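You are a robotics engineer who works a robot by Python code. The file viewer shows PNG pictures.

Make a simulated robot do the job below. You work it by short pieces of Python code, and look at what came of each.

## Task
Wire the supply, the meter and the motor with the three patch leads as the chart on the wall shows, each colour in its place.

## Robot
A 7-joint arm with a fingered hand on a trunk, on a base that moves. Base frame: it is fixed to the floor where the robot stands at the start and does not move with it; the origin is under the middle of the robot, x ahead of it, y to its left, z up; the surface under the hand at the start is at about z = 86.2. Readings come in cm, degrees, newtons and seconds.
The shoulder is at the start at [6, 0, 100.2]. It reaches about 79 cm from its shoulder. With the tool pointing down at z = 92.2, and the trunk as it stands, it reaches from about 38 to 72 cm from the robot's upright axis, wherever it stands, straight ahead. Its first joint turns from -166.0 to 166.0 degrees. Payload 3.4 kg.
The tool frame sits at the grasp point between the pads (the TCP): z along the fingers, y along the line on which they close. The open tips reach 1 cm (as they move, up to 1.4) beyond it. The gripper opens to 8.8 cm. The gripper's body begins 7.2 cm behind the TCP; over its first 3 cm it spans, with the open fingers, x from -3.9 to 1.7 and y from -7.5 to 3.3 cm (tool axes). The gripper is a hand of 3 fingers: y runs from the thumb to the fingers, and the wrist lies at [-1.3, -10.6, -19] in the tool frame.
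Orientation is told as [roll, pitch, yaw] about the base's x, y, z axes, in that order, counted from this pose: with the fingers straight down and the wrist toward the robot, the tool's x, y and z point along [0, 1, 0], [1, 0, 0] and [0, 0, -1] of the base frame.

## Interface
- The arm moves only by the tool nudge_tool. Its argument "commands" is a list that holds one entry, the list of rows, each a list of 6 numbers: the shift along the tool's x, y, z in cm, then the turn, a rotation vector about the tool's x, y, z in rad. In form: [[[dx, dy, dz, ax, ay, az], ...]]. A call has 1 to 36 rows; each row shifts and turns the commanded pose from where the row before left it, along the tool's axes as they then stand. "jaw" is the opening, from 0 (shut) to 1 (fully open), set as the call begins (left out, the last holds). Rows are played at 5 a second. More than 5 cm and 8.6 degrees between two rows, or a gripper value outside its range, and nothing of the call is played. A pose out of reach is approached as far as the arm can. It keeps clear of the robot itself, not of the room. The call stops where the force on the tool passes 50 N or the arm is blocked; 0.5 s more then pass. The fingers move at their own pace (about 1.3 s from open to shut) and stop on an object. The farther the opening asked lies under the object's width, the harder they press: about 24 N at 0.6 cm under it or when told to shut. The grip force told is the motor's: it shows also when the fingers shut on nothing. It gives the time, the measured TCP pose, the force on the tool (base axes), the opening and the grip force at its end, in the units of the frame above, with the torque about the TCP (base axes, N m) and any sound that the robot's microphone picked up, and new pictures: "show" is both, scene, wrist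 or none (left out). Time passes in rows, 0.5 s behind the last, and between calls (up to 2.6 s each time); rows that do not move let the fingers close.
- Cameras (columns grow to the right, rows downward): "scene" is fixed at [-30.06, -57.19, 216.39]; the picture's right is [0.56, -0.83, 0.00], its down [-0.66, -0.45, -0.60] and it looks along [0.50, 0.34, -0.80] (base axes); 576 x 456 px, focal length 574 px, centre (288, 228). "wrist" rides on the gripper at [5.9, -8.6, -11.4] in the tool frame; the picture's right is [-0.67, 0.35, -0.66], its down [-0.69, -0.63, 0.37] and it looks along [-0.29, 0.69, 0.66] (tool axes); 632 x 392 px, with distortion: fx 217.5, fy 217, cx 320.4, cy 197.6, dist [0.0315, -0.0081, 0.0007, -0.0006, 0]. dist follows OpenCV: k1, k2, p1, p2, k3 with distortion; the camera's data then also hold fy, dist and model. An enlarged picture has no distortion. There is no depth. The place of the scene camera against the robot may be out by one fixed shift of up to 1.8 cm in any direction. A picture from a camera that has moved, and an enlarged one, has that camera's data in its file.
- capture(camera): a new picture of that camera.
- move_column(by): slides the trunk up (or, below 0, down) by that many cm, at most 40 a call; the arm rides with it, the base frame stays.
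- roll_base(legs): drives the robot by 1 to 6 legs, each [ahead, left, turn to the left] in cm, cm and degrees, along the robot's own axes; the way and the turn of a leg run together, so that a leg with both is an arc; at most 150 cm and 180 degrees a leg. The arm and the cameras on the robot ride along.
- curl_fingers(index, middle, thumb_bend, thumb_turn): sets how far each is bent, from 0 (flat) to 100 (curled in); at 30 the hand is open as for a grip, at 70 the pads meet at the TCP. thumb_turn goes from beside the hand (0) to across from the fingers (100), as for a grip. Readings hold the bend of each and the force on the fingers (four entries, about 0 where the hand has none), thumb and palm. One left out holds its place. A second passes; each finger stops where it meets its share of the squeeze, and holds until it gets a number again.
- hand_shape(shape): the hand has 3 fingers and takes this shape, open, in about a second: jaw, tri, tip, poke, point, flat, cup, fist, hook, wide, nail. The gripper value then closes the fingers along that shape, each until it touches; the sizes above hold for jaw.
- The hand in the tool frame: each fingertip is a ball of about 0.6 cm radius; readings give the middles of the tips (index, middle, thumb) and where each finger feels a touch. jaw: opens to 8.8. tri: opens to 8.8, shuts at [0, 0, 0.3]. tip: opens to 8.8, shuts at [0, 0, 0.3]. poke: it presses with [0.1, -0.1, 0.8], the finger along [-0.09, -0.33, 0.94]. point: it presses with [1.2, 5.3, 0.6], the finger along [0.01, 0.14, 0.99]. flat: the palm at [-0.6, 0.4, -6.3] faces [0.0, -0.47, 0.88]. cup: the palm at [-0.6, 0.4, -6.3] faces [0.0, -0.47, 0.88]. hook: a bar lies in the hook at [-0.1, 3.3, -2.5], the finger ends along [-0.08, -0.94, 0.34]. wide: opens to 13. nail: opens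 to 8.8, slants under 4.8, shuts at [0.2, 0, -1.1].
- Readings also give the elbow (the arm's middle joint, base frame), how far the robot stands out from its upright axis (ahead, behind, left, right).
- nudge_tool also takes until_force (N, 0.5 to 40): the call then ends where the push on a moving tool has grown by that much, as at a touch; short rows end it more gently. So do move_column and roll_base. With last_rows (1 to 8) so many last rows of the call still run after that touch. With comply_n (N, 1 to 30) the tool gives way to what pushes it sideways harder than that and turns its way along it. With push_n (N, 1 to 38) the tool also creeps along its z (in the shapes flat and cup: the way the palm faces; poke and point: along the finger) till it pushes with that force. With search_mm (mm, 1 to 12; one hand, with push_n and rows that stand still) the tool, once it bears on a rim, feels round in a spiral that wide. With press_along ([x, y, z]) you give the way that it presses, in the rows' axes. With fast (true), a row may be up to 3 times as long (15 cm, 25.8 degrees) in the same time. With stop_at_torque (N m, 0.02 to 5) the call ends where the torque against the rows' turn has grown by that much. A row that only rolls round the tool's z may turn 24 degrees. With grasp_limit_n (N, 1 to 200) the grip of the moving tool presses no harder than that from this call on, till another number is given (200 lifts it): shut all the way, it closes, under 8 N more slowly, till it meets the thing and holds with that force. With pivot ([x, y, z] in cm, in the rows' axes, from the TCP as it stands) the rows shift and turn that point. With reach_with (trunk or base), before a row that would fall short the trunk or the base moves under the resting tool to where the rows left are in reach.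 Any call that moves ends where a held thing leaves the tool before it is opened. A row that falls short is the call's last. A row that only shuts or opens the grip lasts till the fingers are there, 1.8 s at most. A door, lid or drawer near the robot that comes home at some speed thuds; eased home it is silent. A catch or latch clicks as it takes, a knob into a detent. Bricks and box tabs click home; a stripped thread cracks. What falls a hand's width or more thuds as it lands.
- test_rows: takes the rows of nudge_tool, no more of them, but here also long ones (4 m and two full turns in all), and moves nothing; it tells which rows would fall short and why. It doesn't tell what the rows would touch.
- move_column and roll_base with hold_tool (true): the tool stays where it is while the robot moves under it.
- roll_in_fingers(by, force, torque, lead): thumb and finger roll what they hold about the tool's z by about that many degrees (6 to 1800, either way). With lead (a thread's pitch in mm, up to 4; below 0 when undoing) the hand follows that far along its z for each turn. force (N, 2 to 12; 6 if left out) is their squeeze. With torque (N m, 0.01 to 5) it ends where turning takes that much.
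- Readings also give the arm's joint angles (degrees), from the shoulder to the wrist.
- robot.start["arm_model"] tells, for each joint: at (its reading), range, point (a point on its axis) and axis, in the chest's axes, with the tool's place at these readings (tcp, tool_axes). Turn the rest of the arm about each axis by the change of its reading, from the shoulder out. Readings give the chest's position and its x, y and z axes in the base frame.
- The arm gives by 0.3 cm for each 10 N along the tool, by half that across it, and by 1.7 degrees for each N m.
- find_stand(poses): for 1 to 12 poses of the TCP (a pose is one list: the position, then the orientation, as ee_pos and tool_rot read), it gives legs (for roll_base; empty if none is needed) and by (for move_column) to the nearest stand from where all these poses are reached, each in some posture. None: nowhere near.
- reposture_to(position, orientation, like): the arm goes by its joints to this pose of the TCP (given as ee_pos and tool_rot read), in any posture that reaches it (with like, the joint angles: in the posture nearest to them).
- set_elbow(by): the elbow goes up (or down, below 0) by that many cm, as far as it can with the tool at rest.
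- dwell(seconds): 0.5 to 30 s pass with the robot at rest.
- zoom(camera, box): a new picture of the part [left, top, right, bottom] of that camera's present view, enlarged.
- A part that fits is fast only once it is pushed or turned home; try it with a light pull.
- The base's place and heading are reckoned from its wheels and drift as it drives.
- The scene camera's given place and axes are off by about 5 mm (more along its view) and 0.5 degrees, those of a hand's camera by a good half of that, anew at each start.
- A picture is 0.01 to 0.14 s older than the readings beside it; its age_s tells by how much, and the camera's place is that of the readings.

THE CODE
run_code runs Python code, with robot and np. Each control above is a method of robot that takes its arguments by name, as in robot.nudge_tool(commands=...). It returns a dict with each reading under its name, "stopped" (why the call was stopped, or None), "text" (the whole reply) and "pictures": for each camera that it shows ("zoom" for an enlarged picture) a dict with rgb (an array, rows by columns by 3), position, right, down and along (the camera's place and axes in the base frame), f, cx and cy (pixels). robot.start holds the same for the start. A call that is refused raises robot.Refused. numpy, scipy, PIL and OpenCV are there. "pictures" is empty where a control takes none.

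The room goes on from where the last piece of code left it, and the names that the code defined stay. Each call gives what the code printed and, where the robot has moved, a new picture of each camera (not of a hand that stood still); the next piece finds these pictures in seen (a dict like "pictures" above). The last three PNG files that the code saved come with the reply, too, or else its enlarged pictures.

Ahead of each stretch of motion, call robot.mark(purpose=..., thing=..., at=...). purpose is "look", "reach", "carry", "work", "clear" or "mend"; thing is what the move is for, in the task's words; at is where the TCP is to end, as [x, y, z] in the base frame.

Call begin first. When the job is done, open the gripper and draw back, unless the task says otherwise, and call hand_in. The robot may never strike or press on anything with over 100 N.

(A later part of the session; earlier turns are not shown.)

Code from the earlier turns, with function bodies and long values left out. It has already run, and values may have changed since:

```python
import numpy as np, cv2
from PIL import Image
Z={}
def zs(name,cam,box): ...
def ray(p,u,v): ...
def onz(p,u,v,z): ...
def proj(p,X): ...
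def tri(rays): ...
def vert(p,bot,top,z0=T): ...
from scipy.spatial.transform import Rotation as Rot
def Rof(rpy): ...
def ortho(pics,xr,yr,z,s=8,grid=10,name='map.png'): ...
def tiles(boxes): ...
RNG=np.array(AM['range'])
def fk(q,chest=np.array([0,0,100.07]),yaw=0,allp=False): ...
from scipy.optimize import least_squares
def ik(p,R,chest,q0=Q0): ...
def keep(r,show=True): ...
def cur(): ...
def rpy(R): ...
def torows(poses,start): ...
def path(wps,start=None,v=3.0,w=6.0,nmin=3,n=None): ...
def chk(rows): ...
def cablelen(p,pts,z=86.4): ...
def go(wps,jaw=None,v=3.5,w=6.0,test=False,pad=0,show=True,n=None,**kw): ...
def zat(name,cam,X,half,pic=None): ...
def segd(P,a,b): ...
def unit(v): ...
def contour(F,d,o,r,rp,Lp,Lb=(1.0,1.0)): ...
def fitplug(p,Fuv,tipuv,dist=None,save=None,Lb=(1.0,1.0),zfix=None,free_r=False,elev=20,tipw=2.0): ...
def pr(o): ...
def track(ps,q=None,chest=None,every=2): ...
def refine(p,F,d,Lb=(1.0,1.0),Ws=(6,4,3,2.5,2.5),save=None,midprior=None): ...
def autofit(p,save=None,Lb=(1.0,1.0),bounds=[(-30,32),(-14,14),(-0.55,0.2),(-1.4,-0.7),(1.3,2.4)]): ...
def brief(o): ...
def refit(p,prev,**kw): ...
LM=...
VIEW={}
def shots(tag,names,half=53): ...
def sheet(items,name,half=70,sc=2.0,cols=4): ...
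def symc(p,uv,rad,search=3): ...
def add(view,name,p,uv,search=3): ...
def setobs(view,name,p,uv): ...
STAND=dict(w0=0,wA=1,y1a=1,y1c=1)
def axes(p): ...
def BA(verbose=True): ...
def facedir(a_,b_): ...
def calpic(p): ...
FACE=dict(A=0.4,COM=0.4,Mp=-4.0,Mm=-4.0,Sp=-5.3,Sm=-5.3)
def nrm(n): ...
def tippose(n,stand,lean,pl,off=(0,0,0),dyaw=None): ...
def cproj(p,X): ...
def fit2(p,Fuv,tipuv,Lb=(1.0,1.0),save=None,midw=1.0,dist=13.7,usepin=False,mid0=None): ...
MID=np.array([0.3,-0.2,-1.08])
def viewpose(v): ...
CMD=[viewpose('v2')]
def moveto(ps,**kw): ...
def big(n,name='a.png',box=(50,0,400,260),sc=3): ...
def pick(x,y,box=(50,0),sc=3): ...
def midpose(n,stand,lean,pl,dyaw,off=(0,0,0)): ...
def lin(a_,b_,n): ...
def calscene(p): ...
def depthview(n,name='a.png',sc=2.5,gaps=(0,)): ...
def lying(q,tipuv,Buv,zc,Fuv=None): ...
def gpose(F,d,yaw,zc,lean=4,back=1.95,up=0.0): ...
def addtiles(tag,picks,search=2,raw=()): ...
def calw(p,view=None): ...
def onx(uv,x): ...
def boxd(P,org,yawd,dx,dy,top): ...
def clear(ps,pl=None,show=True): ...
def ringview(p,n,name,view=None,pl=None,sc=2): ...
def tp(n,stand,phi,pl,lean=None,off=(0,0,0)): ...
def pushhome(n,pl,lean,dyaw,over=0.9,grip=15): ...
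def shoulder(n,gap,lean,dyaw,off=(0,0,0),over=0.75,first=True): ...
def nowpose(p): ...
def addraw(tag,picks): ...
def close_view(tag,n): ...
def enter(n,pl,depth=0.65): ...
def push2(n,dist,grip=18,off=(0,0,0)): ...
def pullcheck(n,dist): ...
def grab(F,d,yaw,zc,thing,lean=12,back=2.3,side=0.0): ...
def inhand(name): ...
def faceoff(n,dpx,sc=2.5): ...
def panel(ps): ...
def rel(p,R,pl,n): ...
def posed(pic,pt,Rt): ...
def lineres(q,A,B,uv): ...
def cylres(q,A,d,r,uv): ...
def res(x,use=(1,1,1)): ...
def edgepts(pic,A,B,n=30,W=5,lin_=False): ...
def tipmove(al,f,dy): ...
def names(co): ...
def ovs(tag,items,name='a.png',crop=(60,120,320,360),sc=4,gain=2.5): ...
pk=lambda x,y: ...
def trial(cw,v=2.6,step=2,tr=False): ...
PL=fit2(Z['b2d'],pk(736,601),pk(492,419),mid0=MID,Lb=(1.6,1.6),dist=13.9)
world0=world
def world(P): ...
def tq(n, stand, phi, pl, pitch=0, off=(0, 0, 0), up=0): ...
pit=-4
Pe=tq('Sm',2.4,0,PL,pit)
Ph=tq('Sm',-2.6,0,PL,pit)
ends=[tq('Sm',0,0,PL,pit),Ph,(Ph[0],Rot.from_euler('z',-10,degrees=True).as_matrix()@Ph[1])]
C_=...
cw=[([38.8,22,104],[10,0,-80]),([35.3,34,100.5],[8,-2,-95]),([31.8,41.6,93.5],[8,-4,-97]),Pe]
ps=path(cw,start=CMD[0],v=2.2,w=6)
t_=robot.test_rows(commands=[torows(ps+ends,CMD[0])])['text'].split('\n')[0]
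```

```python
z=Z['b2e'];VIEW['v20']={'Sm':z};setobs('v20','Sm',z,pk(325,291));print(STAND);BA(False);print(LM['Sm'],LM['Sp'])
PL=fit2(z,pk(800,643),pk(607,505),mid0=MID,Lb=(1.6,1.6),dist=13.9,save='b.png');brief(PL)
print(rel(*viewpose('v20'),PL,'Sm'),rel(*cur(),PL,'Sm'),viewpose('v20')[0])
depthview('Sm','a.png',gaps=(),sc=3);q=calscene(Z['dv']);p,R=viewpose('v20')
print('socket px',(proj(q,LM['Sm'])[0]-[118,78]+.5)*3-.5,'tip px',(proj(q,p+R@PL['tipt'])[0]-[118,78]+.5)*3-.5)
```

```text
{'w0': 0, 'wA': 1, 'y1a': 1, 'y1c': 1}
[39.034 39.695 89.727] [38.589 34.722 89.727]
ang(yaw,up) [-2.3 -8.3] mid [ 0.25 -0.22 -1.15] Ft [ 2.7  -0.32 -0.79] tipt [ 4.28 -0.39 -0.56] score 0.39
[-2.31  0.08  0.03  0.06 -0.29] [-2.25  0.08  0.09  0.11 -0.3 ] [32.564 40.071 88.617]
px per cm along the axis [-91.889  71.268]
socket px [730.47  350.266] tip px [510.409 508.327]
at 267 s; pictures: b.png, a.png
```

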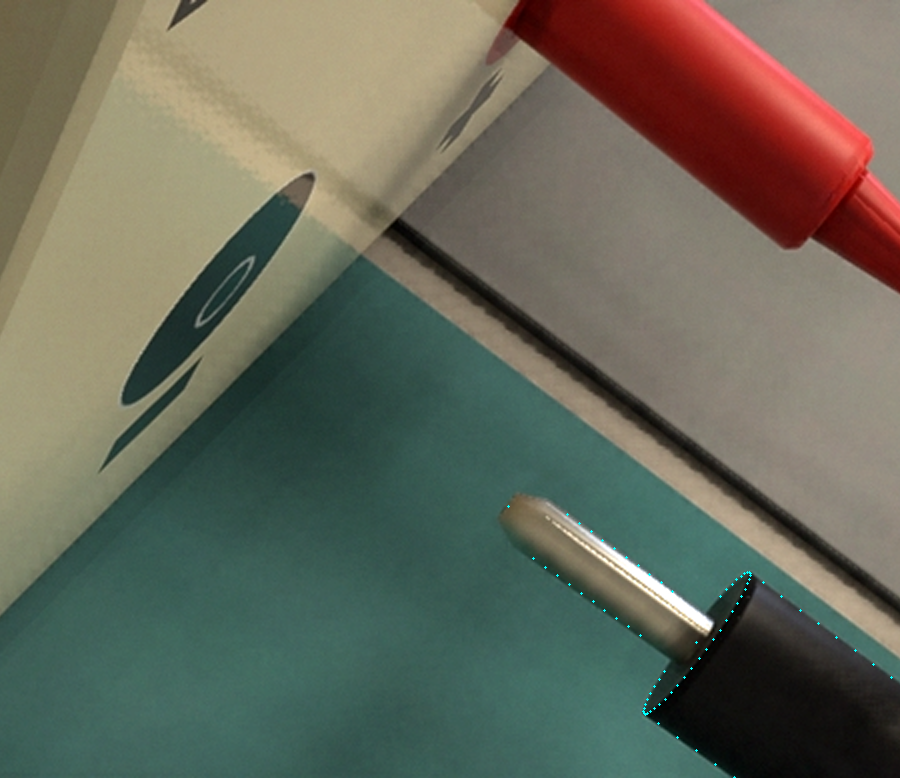

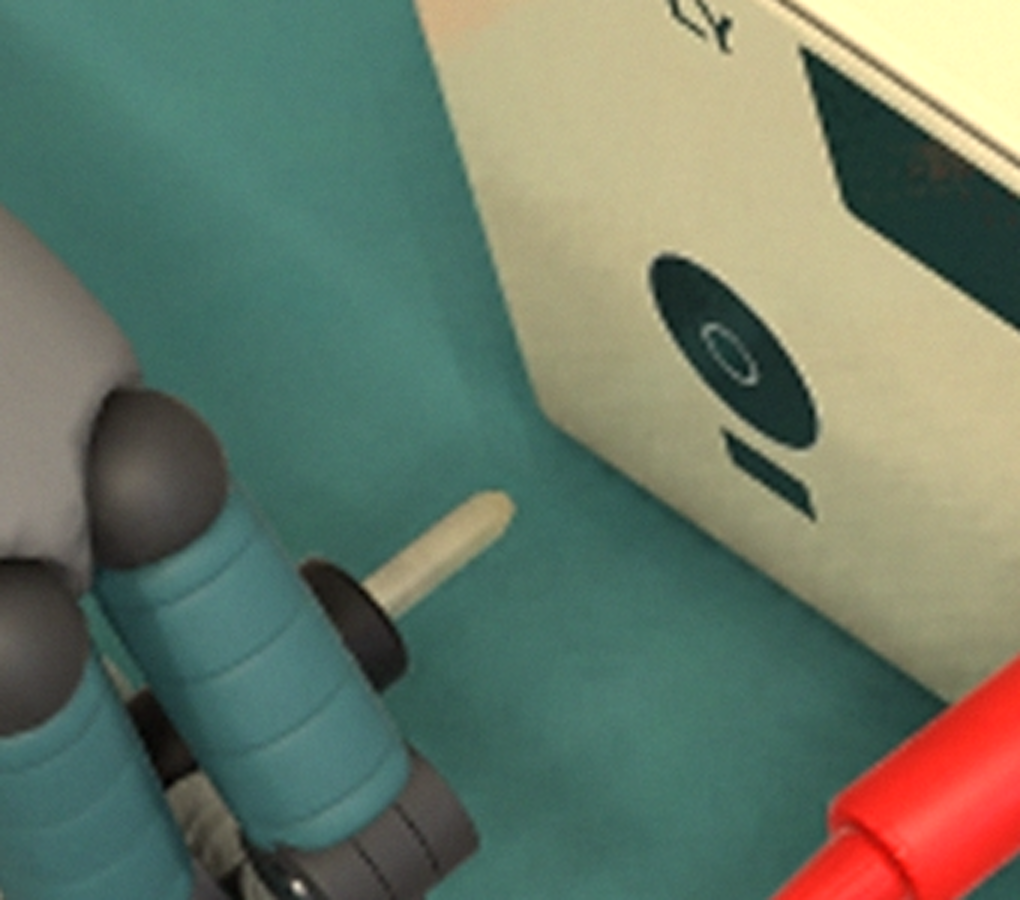

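```python
def tip2(n,view,wtip,wsock,stip,ssock,sc=3):
    zw=VIEW[view][n];qw=calw(zw,view);qs=calscene(Z['dv']);n_=nrm(n);e2=np.cross([0,0,1.],n_)
    def f(x):
        X=LM[n]+x[0]*n_+x[1]*e2+[0,0,x[2]]
        a=(proj(qw,X)[0]-proj(qw,LM[n])[0])*2-(np.array(wtip)-wsock);b=(proj(qs,X)[0]-proj(qs,LM[n])[0])*sc-(np.array(stip)-ssock)
        return np.r_[a/2,b/2.5]
    s=least_squares(f,[-1,0,0]);print('tip along,left,up',s.x.round(3),'res',s.fun.round(1));return LM[n]+s.x[0]*n_+s.x[1]*e2+[0,0,s.x[2]]
X=tip2('Sm','v20',(607,505),(325,291),(505,501),(729,354))
p,R=viewpose('v20');dX=R.T@(X-p)-PL['tipt'];print(dX)
PL['tipt']=PL['tipt']+dX;PL['Ft']=PL['Ft']+dX
CMD[0]=(p,R);P=tq('Sm',0.45,0,PL,pit);ps=path([P],start=CMD[0],v=0.6,n=5);clear(ps,PL)
robot.mark(purpose='carry',thing='second black plug to the supply minus socket',at=[float(x) for x in P[0]])
r=moveto(ps,until_force=3,pad=1)
z=close_view('v21','Sm');depthview('Sm','b.png',gaps=(),sc=3)
```

```text
tip along,left,up [-2.293  0.137  0.099] res [-0.2 -0.4 -0.5  0.4]
[ 0.022 -0.053 -0.072]
[((0.42, 'supply', 4), 'tip'), ((1.11, 'redplug', 4), 'iPIP'), ((1.28, 'redcable', 4), 'iDIP'), ((1.55, 'redcable', 4), 'mPIP'), ((2.61, 'table', 4), 'tIP'), ((2.98, 'redplug', 4), 'iprox'), ((3.23, 'table', 4), 'relief')]
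{'t': 268.3, 'stopped': None, 'ee_pos': [34.36, 39.64, 88.55], 'tool_rot': [9.0, -4.2, -97.6], 'force': [0.6, 0.2, -0.2], 'wrist_torque': [0.04, -0.01, 0.02], 'finger_gap': 0.6, 'grasp_force': 9.6, 'finger forces': [9.2, 0.0, 0.0, 0.0, 9.1, 0.1], 'fingertips': [[0.38, 0.75, -0.94], [-0.74, -0.23, -4.83], [0.39, -1.16, -1.12]], 'joint angles': [76.5, -68.8, 101.1, 82.3, 28.5, 98.5, 124.6], 'elbow': [5.0, 36.0, 108.91], 'robot x, y, heading': [1.42, 11.7, 0.1], 'chest position': [1.38, 11.58, 100.26]}
['touch: [[0.44, 0.35, -1.09], -, [0.32, -0.75, -1.13]]', "joints allow a turn about the tool's z of: [60.0, -20.0]"]
believed [34.393 39.766 88.497] [  8.503  -4.    -97.628]
socket predicted at [387.309 374.552]
px per cm along the axis [-91.889  71.268]
at 268 s; pictures: scene, wrist, a.png, b.png
```

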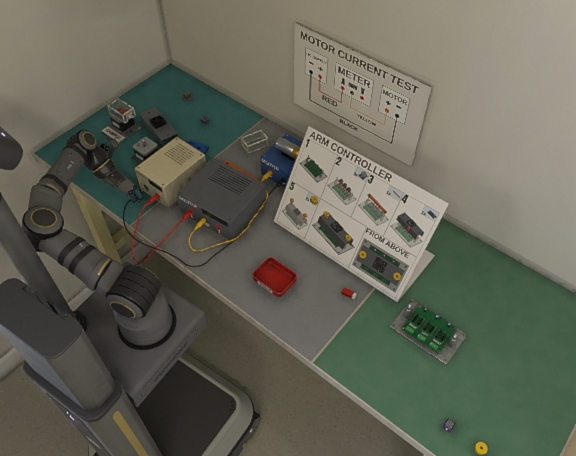

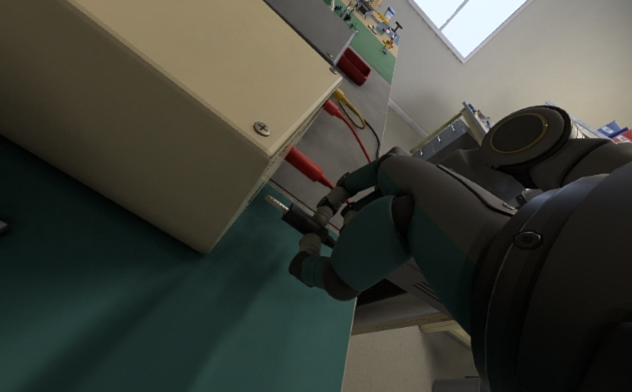

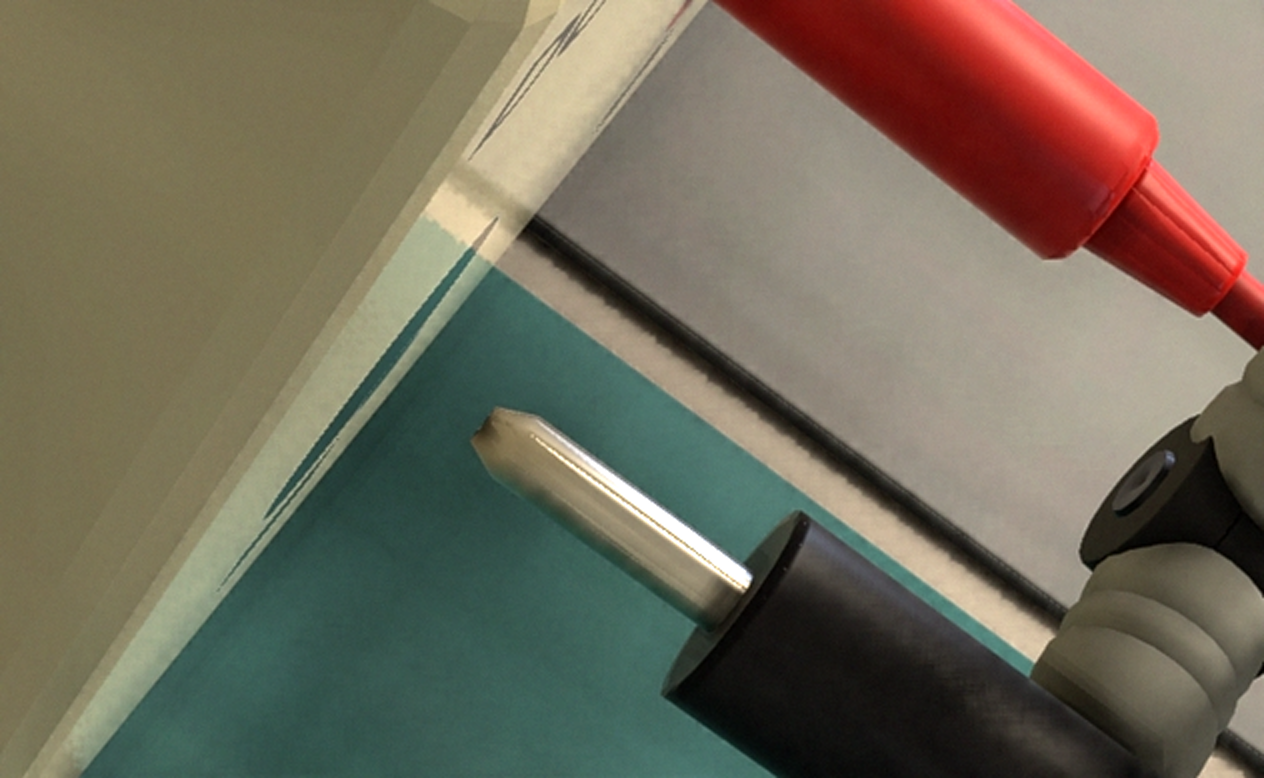

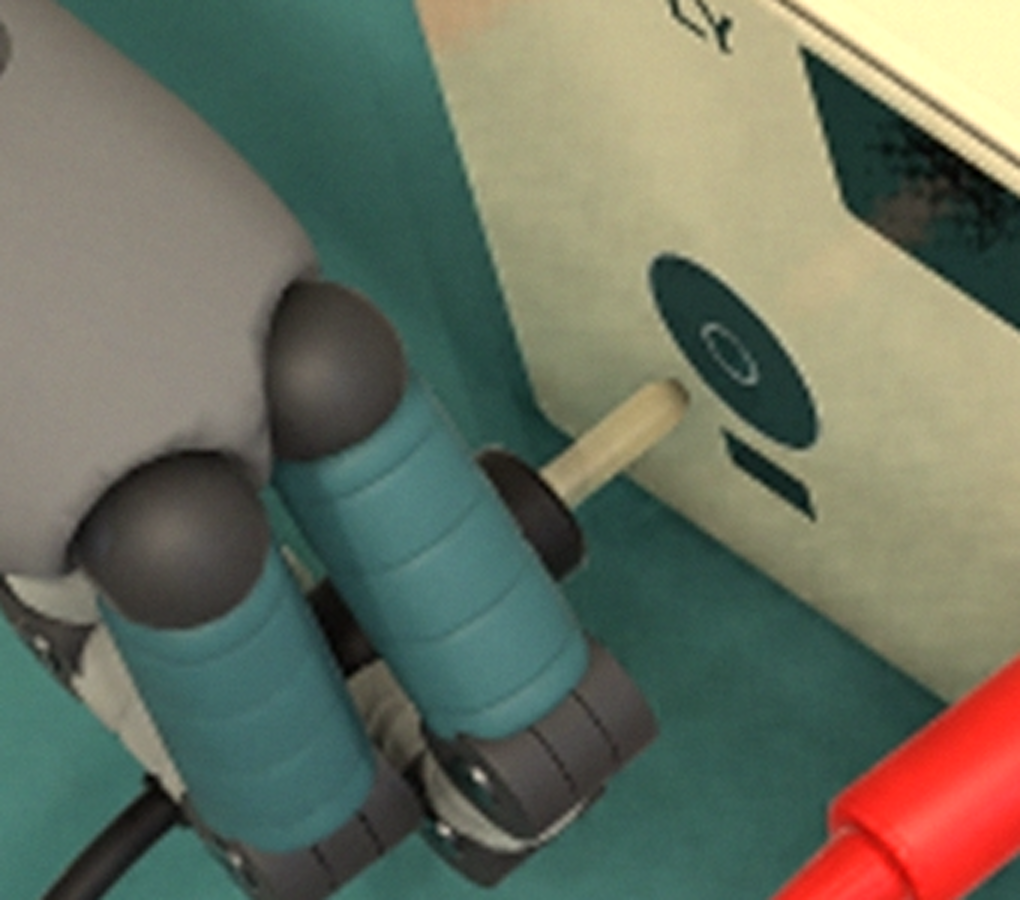

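```python
setobs('v21','Sm',Z['v21'],pk(382,368));BA(False)
X=tip2('Sm','v21',(484,423),(382,368),(680,389),(729,354))
PL4=fit2(Z['v21'],pk(731,604),pk(484,423),mid0=MID,Lb=(1.6,1.6),dist=13.9);brief(PL4);print(rel(*viewpose('v21'),PL4,'Sm'),rel(*viewpose('v21'),PL,'Sm'))
```

```text
tip along,left,up [-0.575 -0.037  0.078] res [-0.3 -0.6 -1.   0.7]
ang(yaw,up) [-2.3 -8.5] mid [ 0.25 -0.24 -1.19] Ft [ 2.69 -0.34 -0.82] tipt [ 4.27 -0.41 -0.58] score 0.48
[-0.58 -0.06  0.04  0.02  0.19] [-0.56 -0.03  0.09  0.07  0.38]
at 268 s; pictures: none, as the robot has not moved
```

```python
n_=nrm('Sm');e2=np.cross([0,0,1.],n_)
CMD[0]=viewpose('v21');p_,R_=CMD[0];sh=0.045*e2+np.array([0,0,-0.07])
ps=[(p_+s*n_+min(1,s/0.28)*sh,R_) for s in np.linspace(0,0.575+0.68,10)[1:]]
robot.mark(purpose='work',thing='black plug into supply minus socket',at=[float(x) for x in p_+2.2*n_])
r=moveto(ps,until_force=3);print(rel(*cur(),PL4,'Sm'))
z=close_view('v22','Sm');depthview('Sm','b.png',gaps=(1.0,),sc=3)
```

```text
{'t': 270.9, 'stopped': "stopped in row 9: the force on the tool changed by as much as was asked; the commanded pose now lies on the row's line, as far along as the tool got", 'ee_pos': [35.52, 39.7, 88.37], 'tool_rot': [9.0, -4.1, -97.6], 'force': [-1.5, -0.6, -0.3], 'wrist_torque': [0.0, -0.01, -0.01], 'finger_gap': 0.6, 'grasp_force': 9.8, 'finger forces': [9.3, 0.0, 0.0, 0.0, 9.1, 0.1], 'fingertips': [[0.46, 0.72, -0.96], [-0.74, -0.23, -4.83], [0.27, -1.23, -1.18]], 'joint angles': [79.2, -68.1, 102.7, 80.3, 27.3, 98.0, 125.0], 'elbow': [6.01, 35.82, 109.31], 'robot x, y, heading': [1.42, 11.7, 0.1], 'chest position': [1.36, 11.57, 100.29]}
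['touch: [[0.39, 0.41, -1.03], -, [0.4, -0.82, -1.18]]', "joints allow a turn about the tool's z of: [60.0, -20.0]", "stopped in row 9: the force on the tool changed by as much as was asked; the commanded pose now lies on the row's line, as far along as the tool got"]
believed [35.52 39.7  88.37] [  9.   -4.1 -97.6]
[ 0.64  0.02 -0.15  0.02  0.3 ]
socket predicted at [592.884 488.599]
px per cm along the axis [-91.888  71.301]
at 271 s; pictures: scene, wrist, a.png, b.png
```

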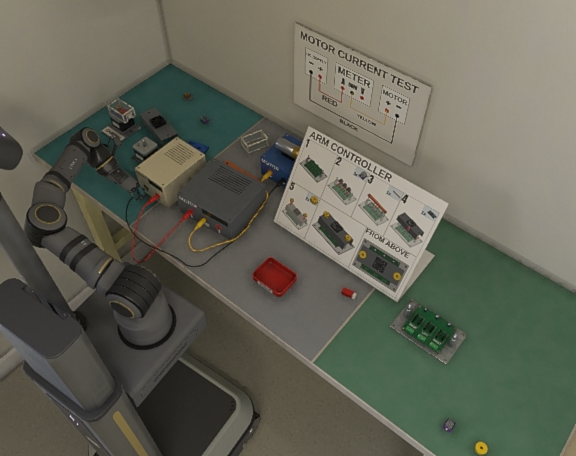

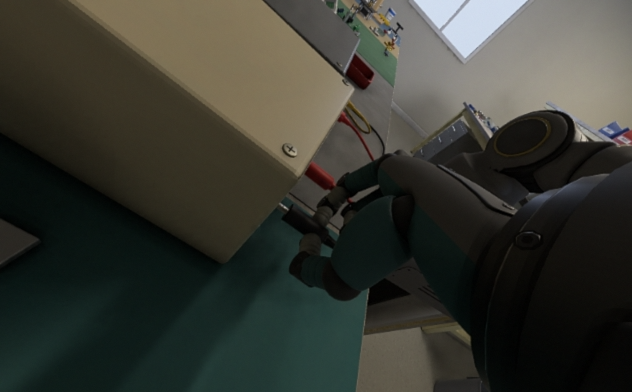

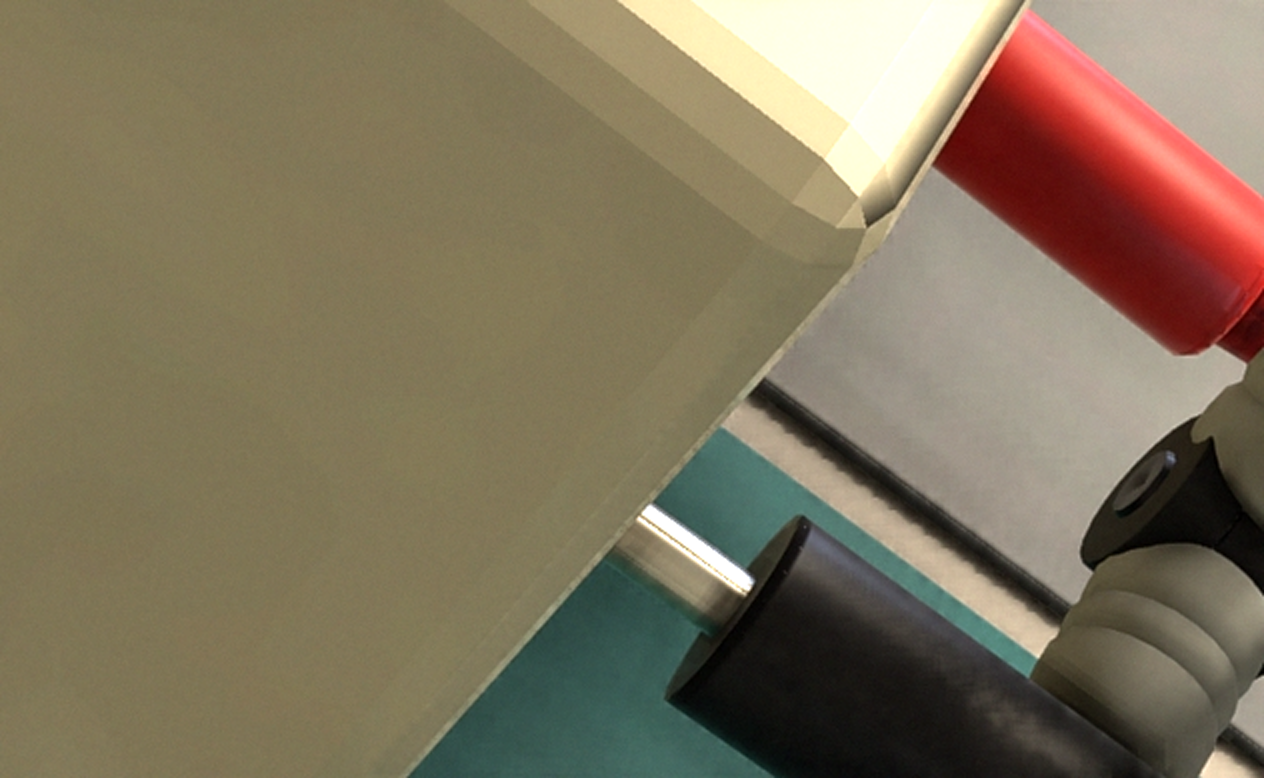

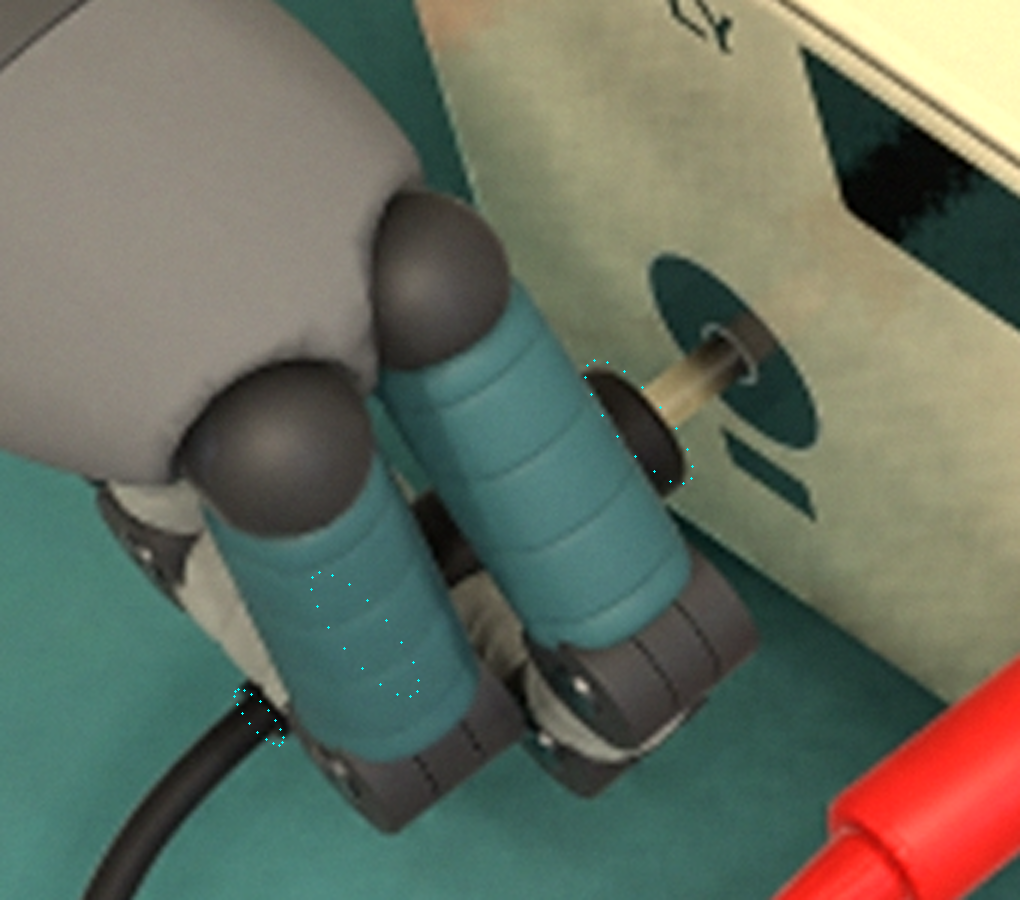

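```python
p_,R_=CMD[0];P=(p_+1.8*n_,R_)
robot.mark(purpose='work',thing='push the black plug home in the supply minus socket',at=[float(x) for x in p_+1.05*n_])
r=moveto([CMD[0]]+lin(CMD[0],P,9),until_force=20,grasp_limit_n=23)
depthview('Sm','b.png',gaps=(0,),sc=3)
```

```text
{'t': 273.4, 'stopped': None, 'ee_pos': [36.74, 39.52, 88.41], 'tool_rot': [9.0, -4.2, -97.5], 'force': [-15.4, 0.3, 0.0], 'wrist_torque': [-0.03, -0.18, 0.01], 'finger_gap': 0.59, 'grasp_force': 23.1, 'finger forces': [21.5, 0.0, 0.1, 0.0, 20.0, 0.0], 'fingertips': [[0.27, 0.71, -1.11], [-0.74, -0.23, -4.83], [0.26, -1.12, -1.2]], 'joint angles': [82.7, -67.3, 104.9, 77.5, 25.7, 97.7, 125.2], 'elbow': [7.48, 36.12, 109.42], 'robot x, y, heading': [1.41, 11.7, 0.1], 'chest position': [1.35, 11.49, 100.17]}
['touch: [[0.33, 0.44, -1.13], -, [0.21, -0.82, -1.19]]', "joints allow a turn about the tool's z of: [50.0, -30.0]", 'heard: snap']
believed [37.312 39.534 88.37 ] [  9.   -4.1 -97.6]
px per cm along the axis [-91.888  71.301]
at 273 s; pictures: scene, wrist, b.png
```

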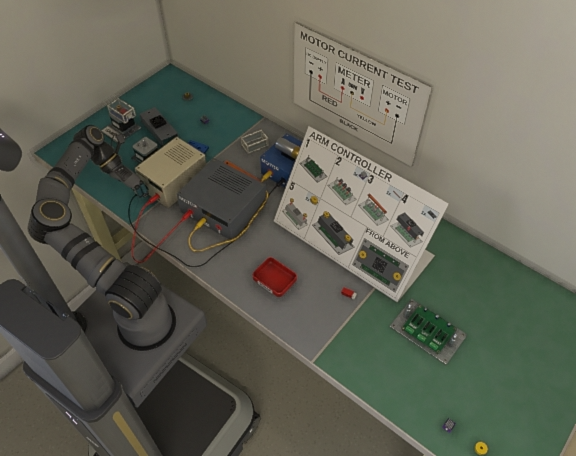

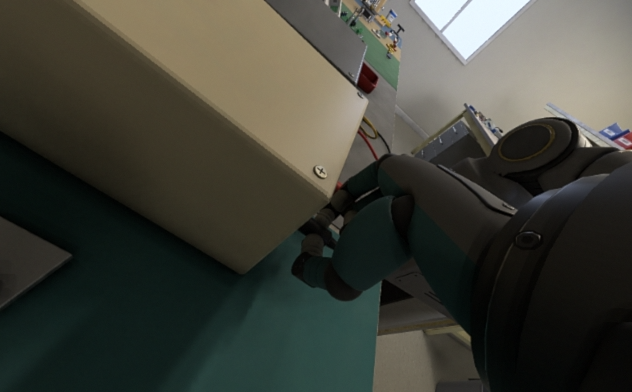

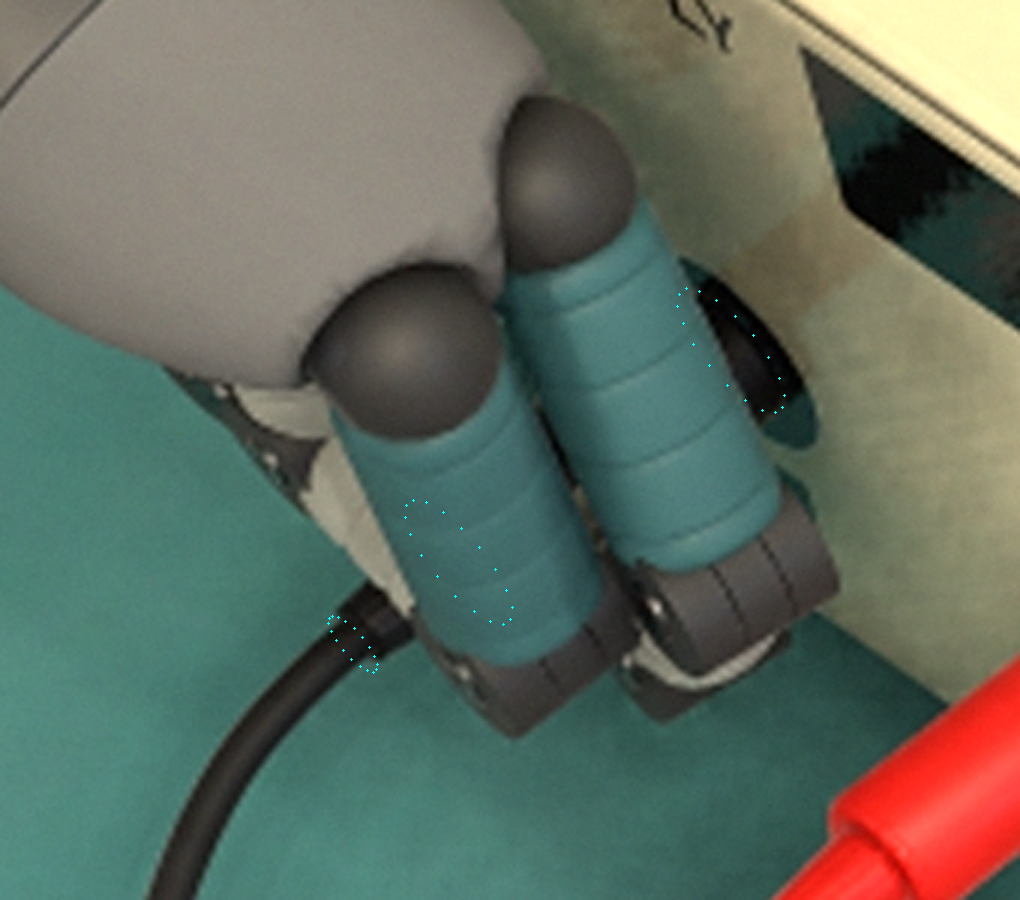

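```python
p_,R_=CMD[0];P=(p_-0.98*n_,R_)
robot.mark(purpose='work',thing='light pull on the black plug in the supply minus socket',at=[float(x) for x in P[0]])
r=moveto(lin(CMD[0],P,4),pad=2,grasp_limit_n=16)
depthview('Sm','b.png',gaps=(0,),sc=3)
wp=[([35.7,40.0,91.0],[9,-4,-97.6]),([34.3,41,96],[9,-4,-96]),([33,42,104],[6,-2,-88])]
ps=path(wp,start=CMD[0],v=2.4);clear(ps);print(len(ps),robot.test_rows(commands=[torows(ps,CMD[0])])['text'].split('\n')[0])
```

```text
{'t': 274.7, 'stopped': None, 'ee_pos': [36.63, 39.56, 88.42], 'tool_rot': [9.0, -4.1, -97.5], 'force': [3.3, 1.0, -0.6], 'wrist_torque': [-0.03, 0.07, 0.06], 'finger_gap': 0.58, 'grasp_force': 16.2, 'finger forces': [16.2, 0.1, 0.0, 0.0, 16.9, 0.1], 'fingertips': [[0.27, 0.71, -1.11], [-0.74, -0.23, -4.83], [0.37, -1.19, -1.25]], 'joint angles': [81.5, -66.9, 104.6, 78.7, 25.5, 97.4, 125.4], 'elbow': [7.1, 35.93, 109.53], 'robot x, y, heading': [1.44, 11.7, 0.1], 'chest position': [1.38, 11.6, 100.13]}
['mean force: [2.03, 0.47, -0.54]', 'touch: [[0.31, 0.38, -1.14], -, [0.36, -0.8, -1.19]]', "joints allow a turn about the tool's z of: [60.0, -30.0]"]
believed [36.336 39.624 88.37 ] [  9.   -4.1 -97.6]
px per cm along the axis [-91.888  71.301]
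[((1.17, 'redplug', 0), 'iDIP'), ((1.25, 'redplug', 0), 'iPIP'), ((1.62, 'redplug', 0), 'mPIP'), ((1.88, 'supply', 0), 'tIP'), ((2.02, 'supply', 0), 'iprox'), ((2.07, 'supply', 0), 'tmid'), ((2.08, 'supply', 0), 'iMCP')]
9 every row is in reach
at 275 s; pictures: scene, wrist, b.png
```

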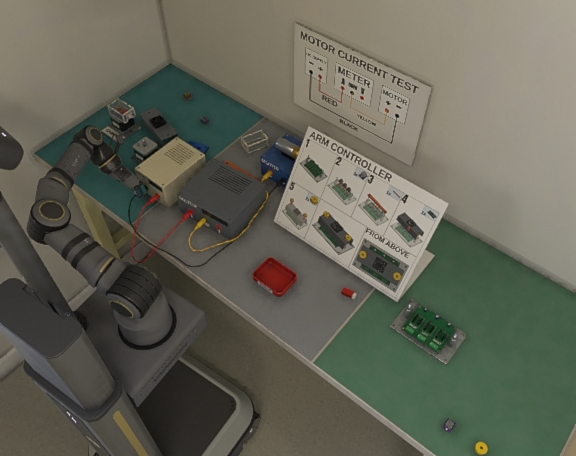

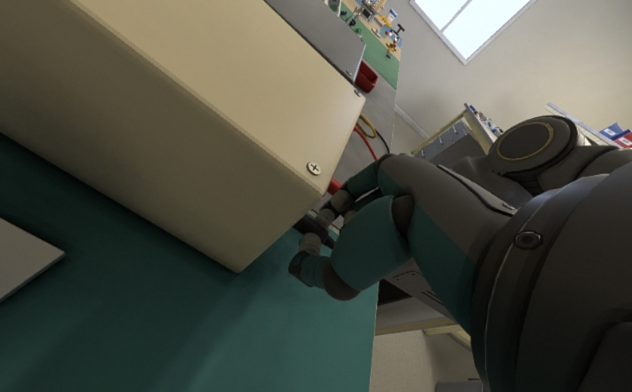

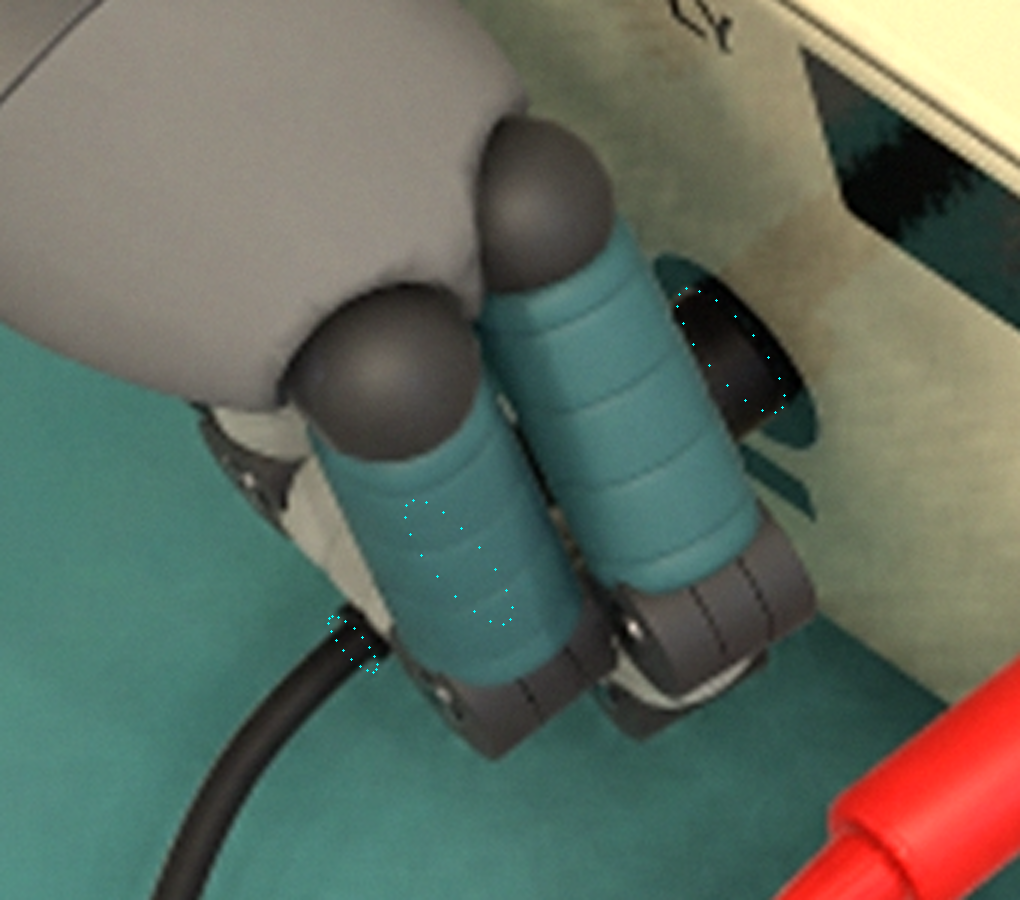

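```python
wp=[([35.8,39.9,91.0],[9,-4,-97.6]),([34.3,40.8,96],[9,-4,-96]),([33,42,105],[6,-2,-88])]
ps=path(wp,start=CMD[0],v=2.4)
k=next(i for i,p__ in enumerate(ps) if p__[0][2]>94)
print(k,robot.test_rows(commands=[torows(ps,CMD[0])])['text'].split('\n')[0])
robot.mark(purpose='clear',thing='black plug in the supply minus socket',at=[float(x) for x in ps[-1][0]])
r=moveto([CMD[0]]*2+ps[:k+1],jaw=0.21)
if not r['stopped']: r=moveto(ps[k+1:],jaw=1,pad=2)
T6=[]
for n in ('Sm','Sp','A','COM','Mp','Mm'):
    depthview(n,'t.png',gaps=(0,),sc=1.3);I=np.array(Image.open('t.png'));cv2.putText(I,n,(5,22),0,0.8,(255,255,255),2);T6.append(I)
Image.fromarray(np.vstack([np.hstack(T6[:3]),np.hstack(T6[3:])])).save('a.png')
zs('fin','scene',[110,110,370,316]);big('fin','b.png',box=(0,0,576,456),sc=2)
zs('chart','scene',[285,15,445,170]);big('chart','c.png',box=(0,0,576,576),sc=2)
```

```text
3 every row is in reach
{'t': 277.3, 'stopped': None, 'ee_pos': [34.75, 40.55, 94.66], 'tool_rot': [9.0, -3.9, -96.9], 'force': [0.3, -0.2, 0.2], 'wrist_torque': [-0.03, 0.01, 0.01], 'finger_gap': 1.86, 'grasp_force': 0.1, 'finger forces': [0.1, 0.0, 0.1, 0.0, 0.0, 0.1], 'fingertips': [[0.16, 1.46, -1.01], [-0.68, -0.31, -4.0], [0.17, -1.6, -1.1]], 'joint angles': [78.8, -62.2, 99.9, 75.2, 22.1, 105.0, 123.8], 'elbow': [6.41, 35.0, 111.83], 'robot x, y, heading': [1.42, 11.7, 0.1], 'chest position': [1.33, 11.59, 100.13]}
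["joints allow a turn about the tool's z of: [40.0, -20.0]"]
believed [34.69  40.536 94.522] [  9.11   -4.047 -96.776]
{'t': 279.0, 'stopped': None, 'ee_pos': [33.22, 41.89, 105.03], 'tool_rot': [5.8, -1.8, -87.8], 'force': [0.8, -0.5, 0.1], 'wrist_torque': [-0.04, 0.0, -0.02], 'finger_gap': 8.69, 'grasp_force': 0.0, 'finger forces': [0.0, 0.0, 0.1, 0.0, 0.0, 0.0], 'fingertips': [[-0.05, 4.89, 0.21], [-0.68, -0.31, -4.0], [0.0, -5.05, 0.16]], 'joint angles': [80.0, -51.1, 99.7, 62.6, 13.2, 115.1, 115.0], 'elbow': [7.32, 32.08, 116.08], 'robot x, y, heading': [1.42, 11.7, 0.1], 'chest position': [1.39, 11.56, 100.15]}
['mean force: [-0.2, -0.26, 0.17]', "joints allow a turn about the tool's z of: [0.0, -20.0]"]
believed [ 33.  42. 105.] [  6.  -2. -88.]
px per cm along the axis [-39.818  30.897]
px per cm along the axis [-39.756  31.607]
px per cm along the axis [-35.096  35.578]
px per cm along the axis [-34.79   36.322]
px per cm along the axis [-32.752  30.11 ]
px per cm along the axis [-32.539  30.772]
at 279 s; pictures: scene, wrist, a.png, b.png, c.png
```

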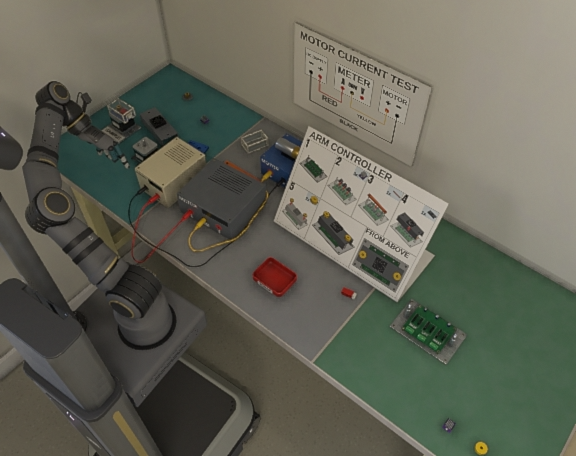

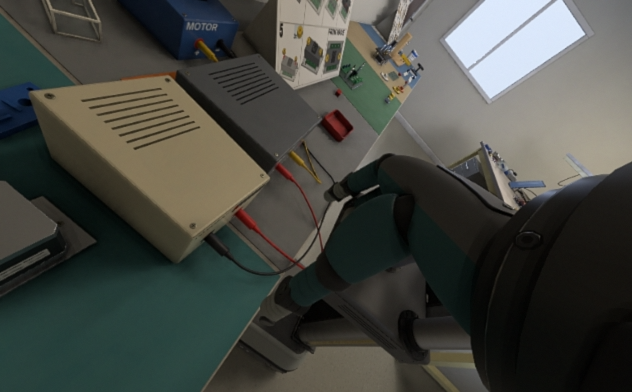

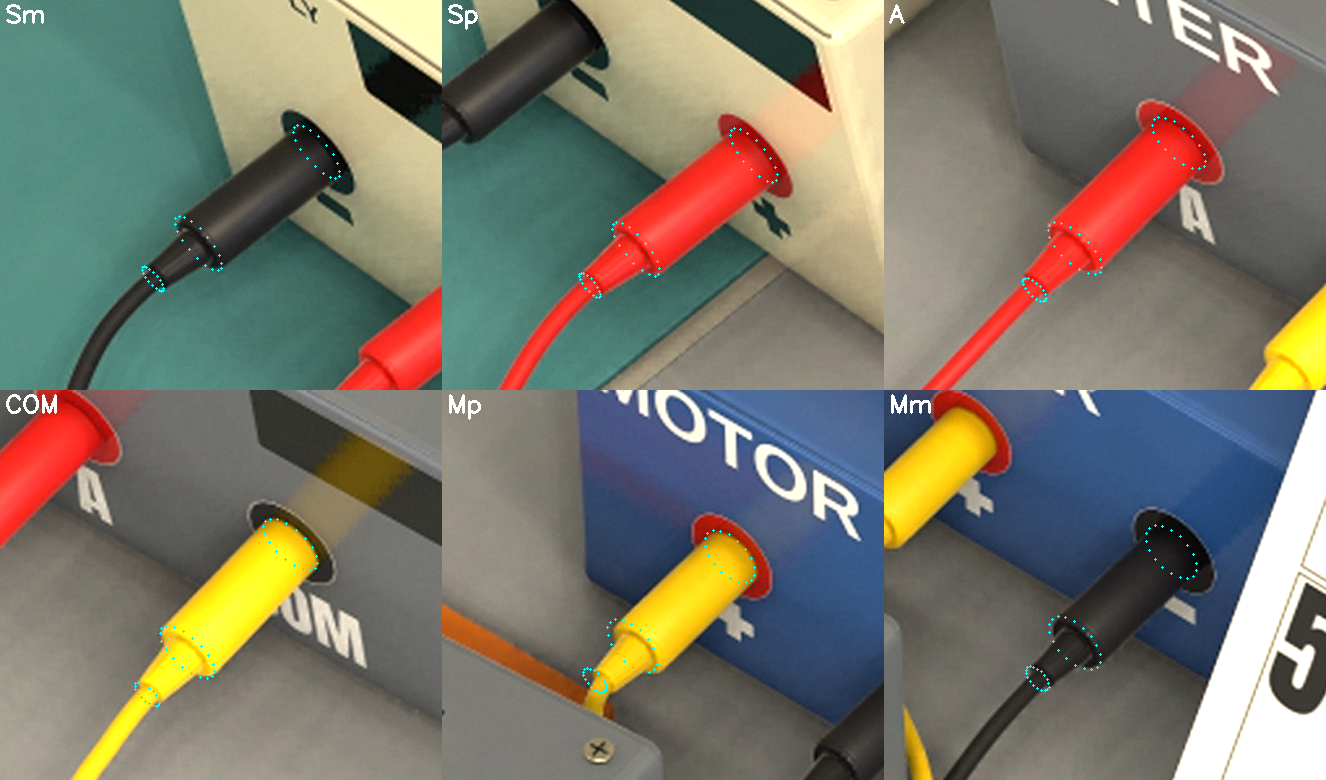

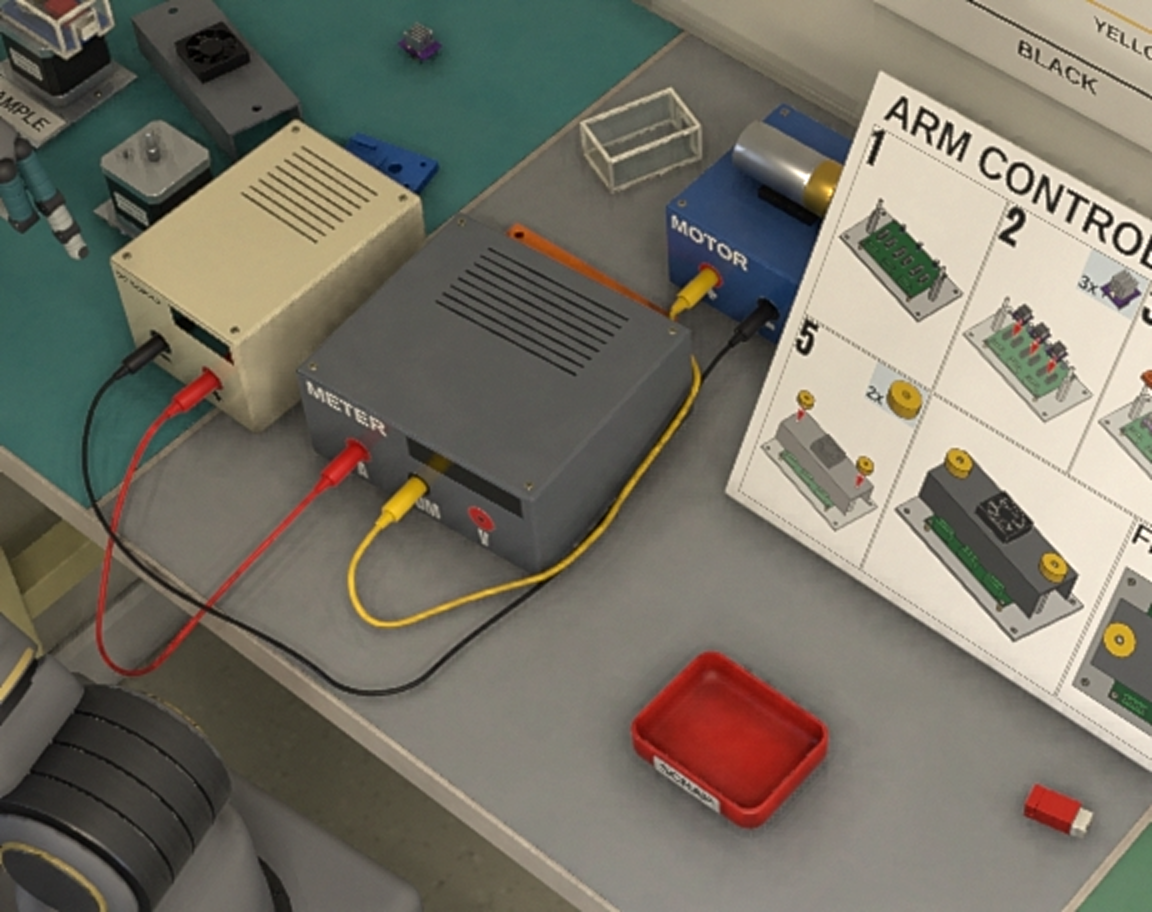

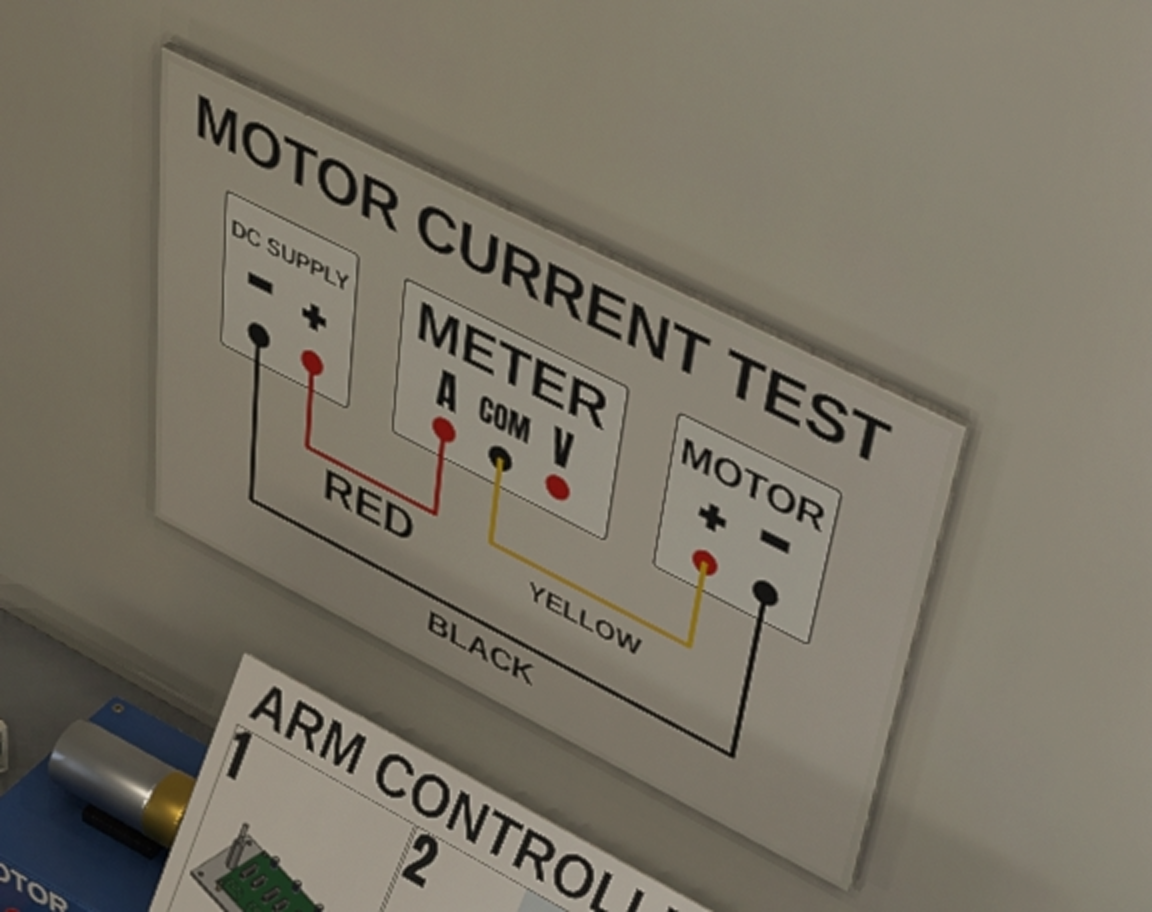

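```python
A0=robot.start['pictures']['scene']['rgb'];A1=robot.capture(camera='scene')['pictures']['scene']['rgb']
c=(slice(60,456),slice(60,520))
f_=lambda I:cv2.resize(np.clip(I[c]*1.35,0,255).astype(np.uint8),None,fx=2.3,fy=2.3,interpolation=cv2.INTER_CUBIC)
Image.fromarray(f_(A0)).save('a.png');Image.fromarray(f_(A1)).save('b.png')
g0=A0.astype(float);g1=A1.astype(float)*np.median(g0)/np.median(A1)
Image.fromarray(f_(np.abs(g0-g1)*3)).save('c.png')
```

```text
at 279 s; pictures: a.png, b.png, c.png
```

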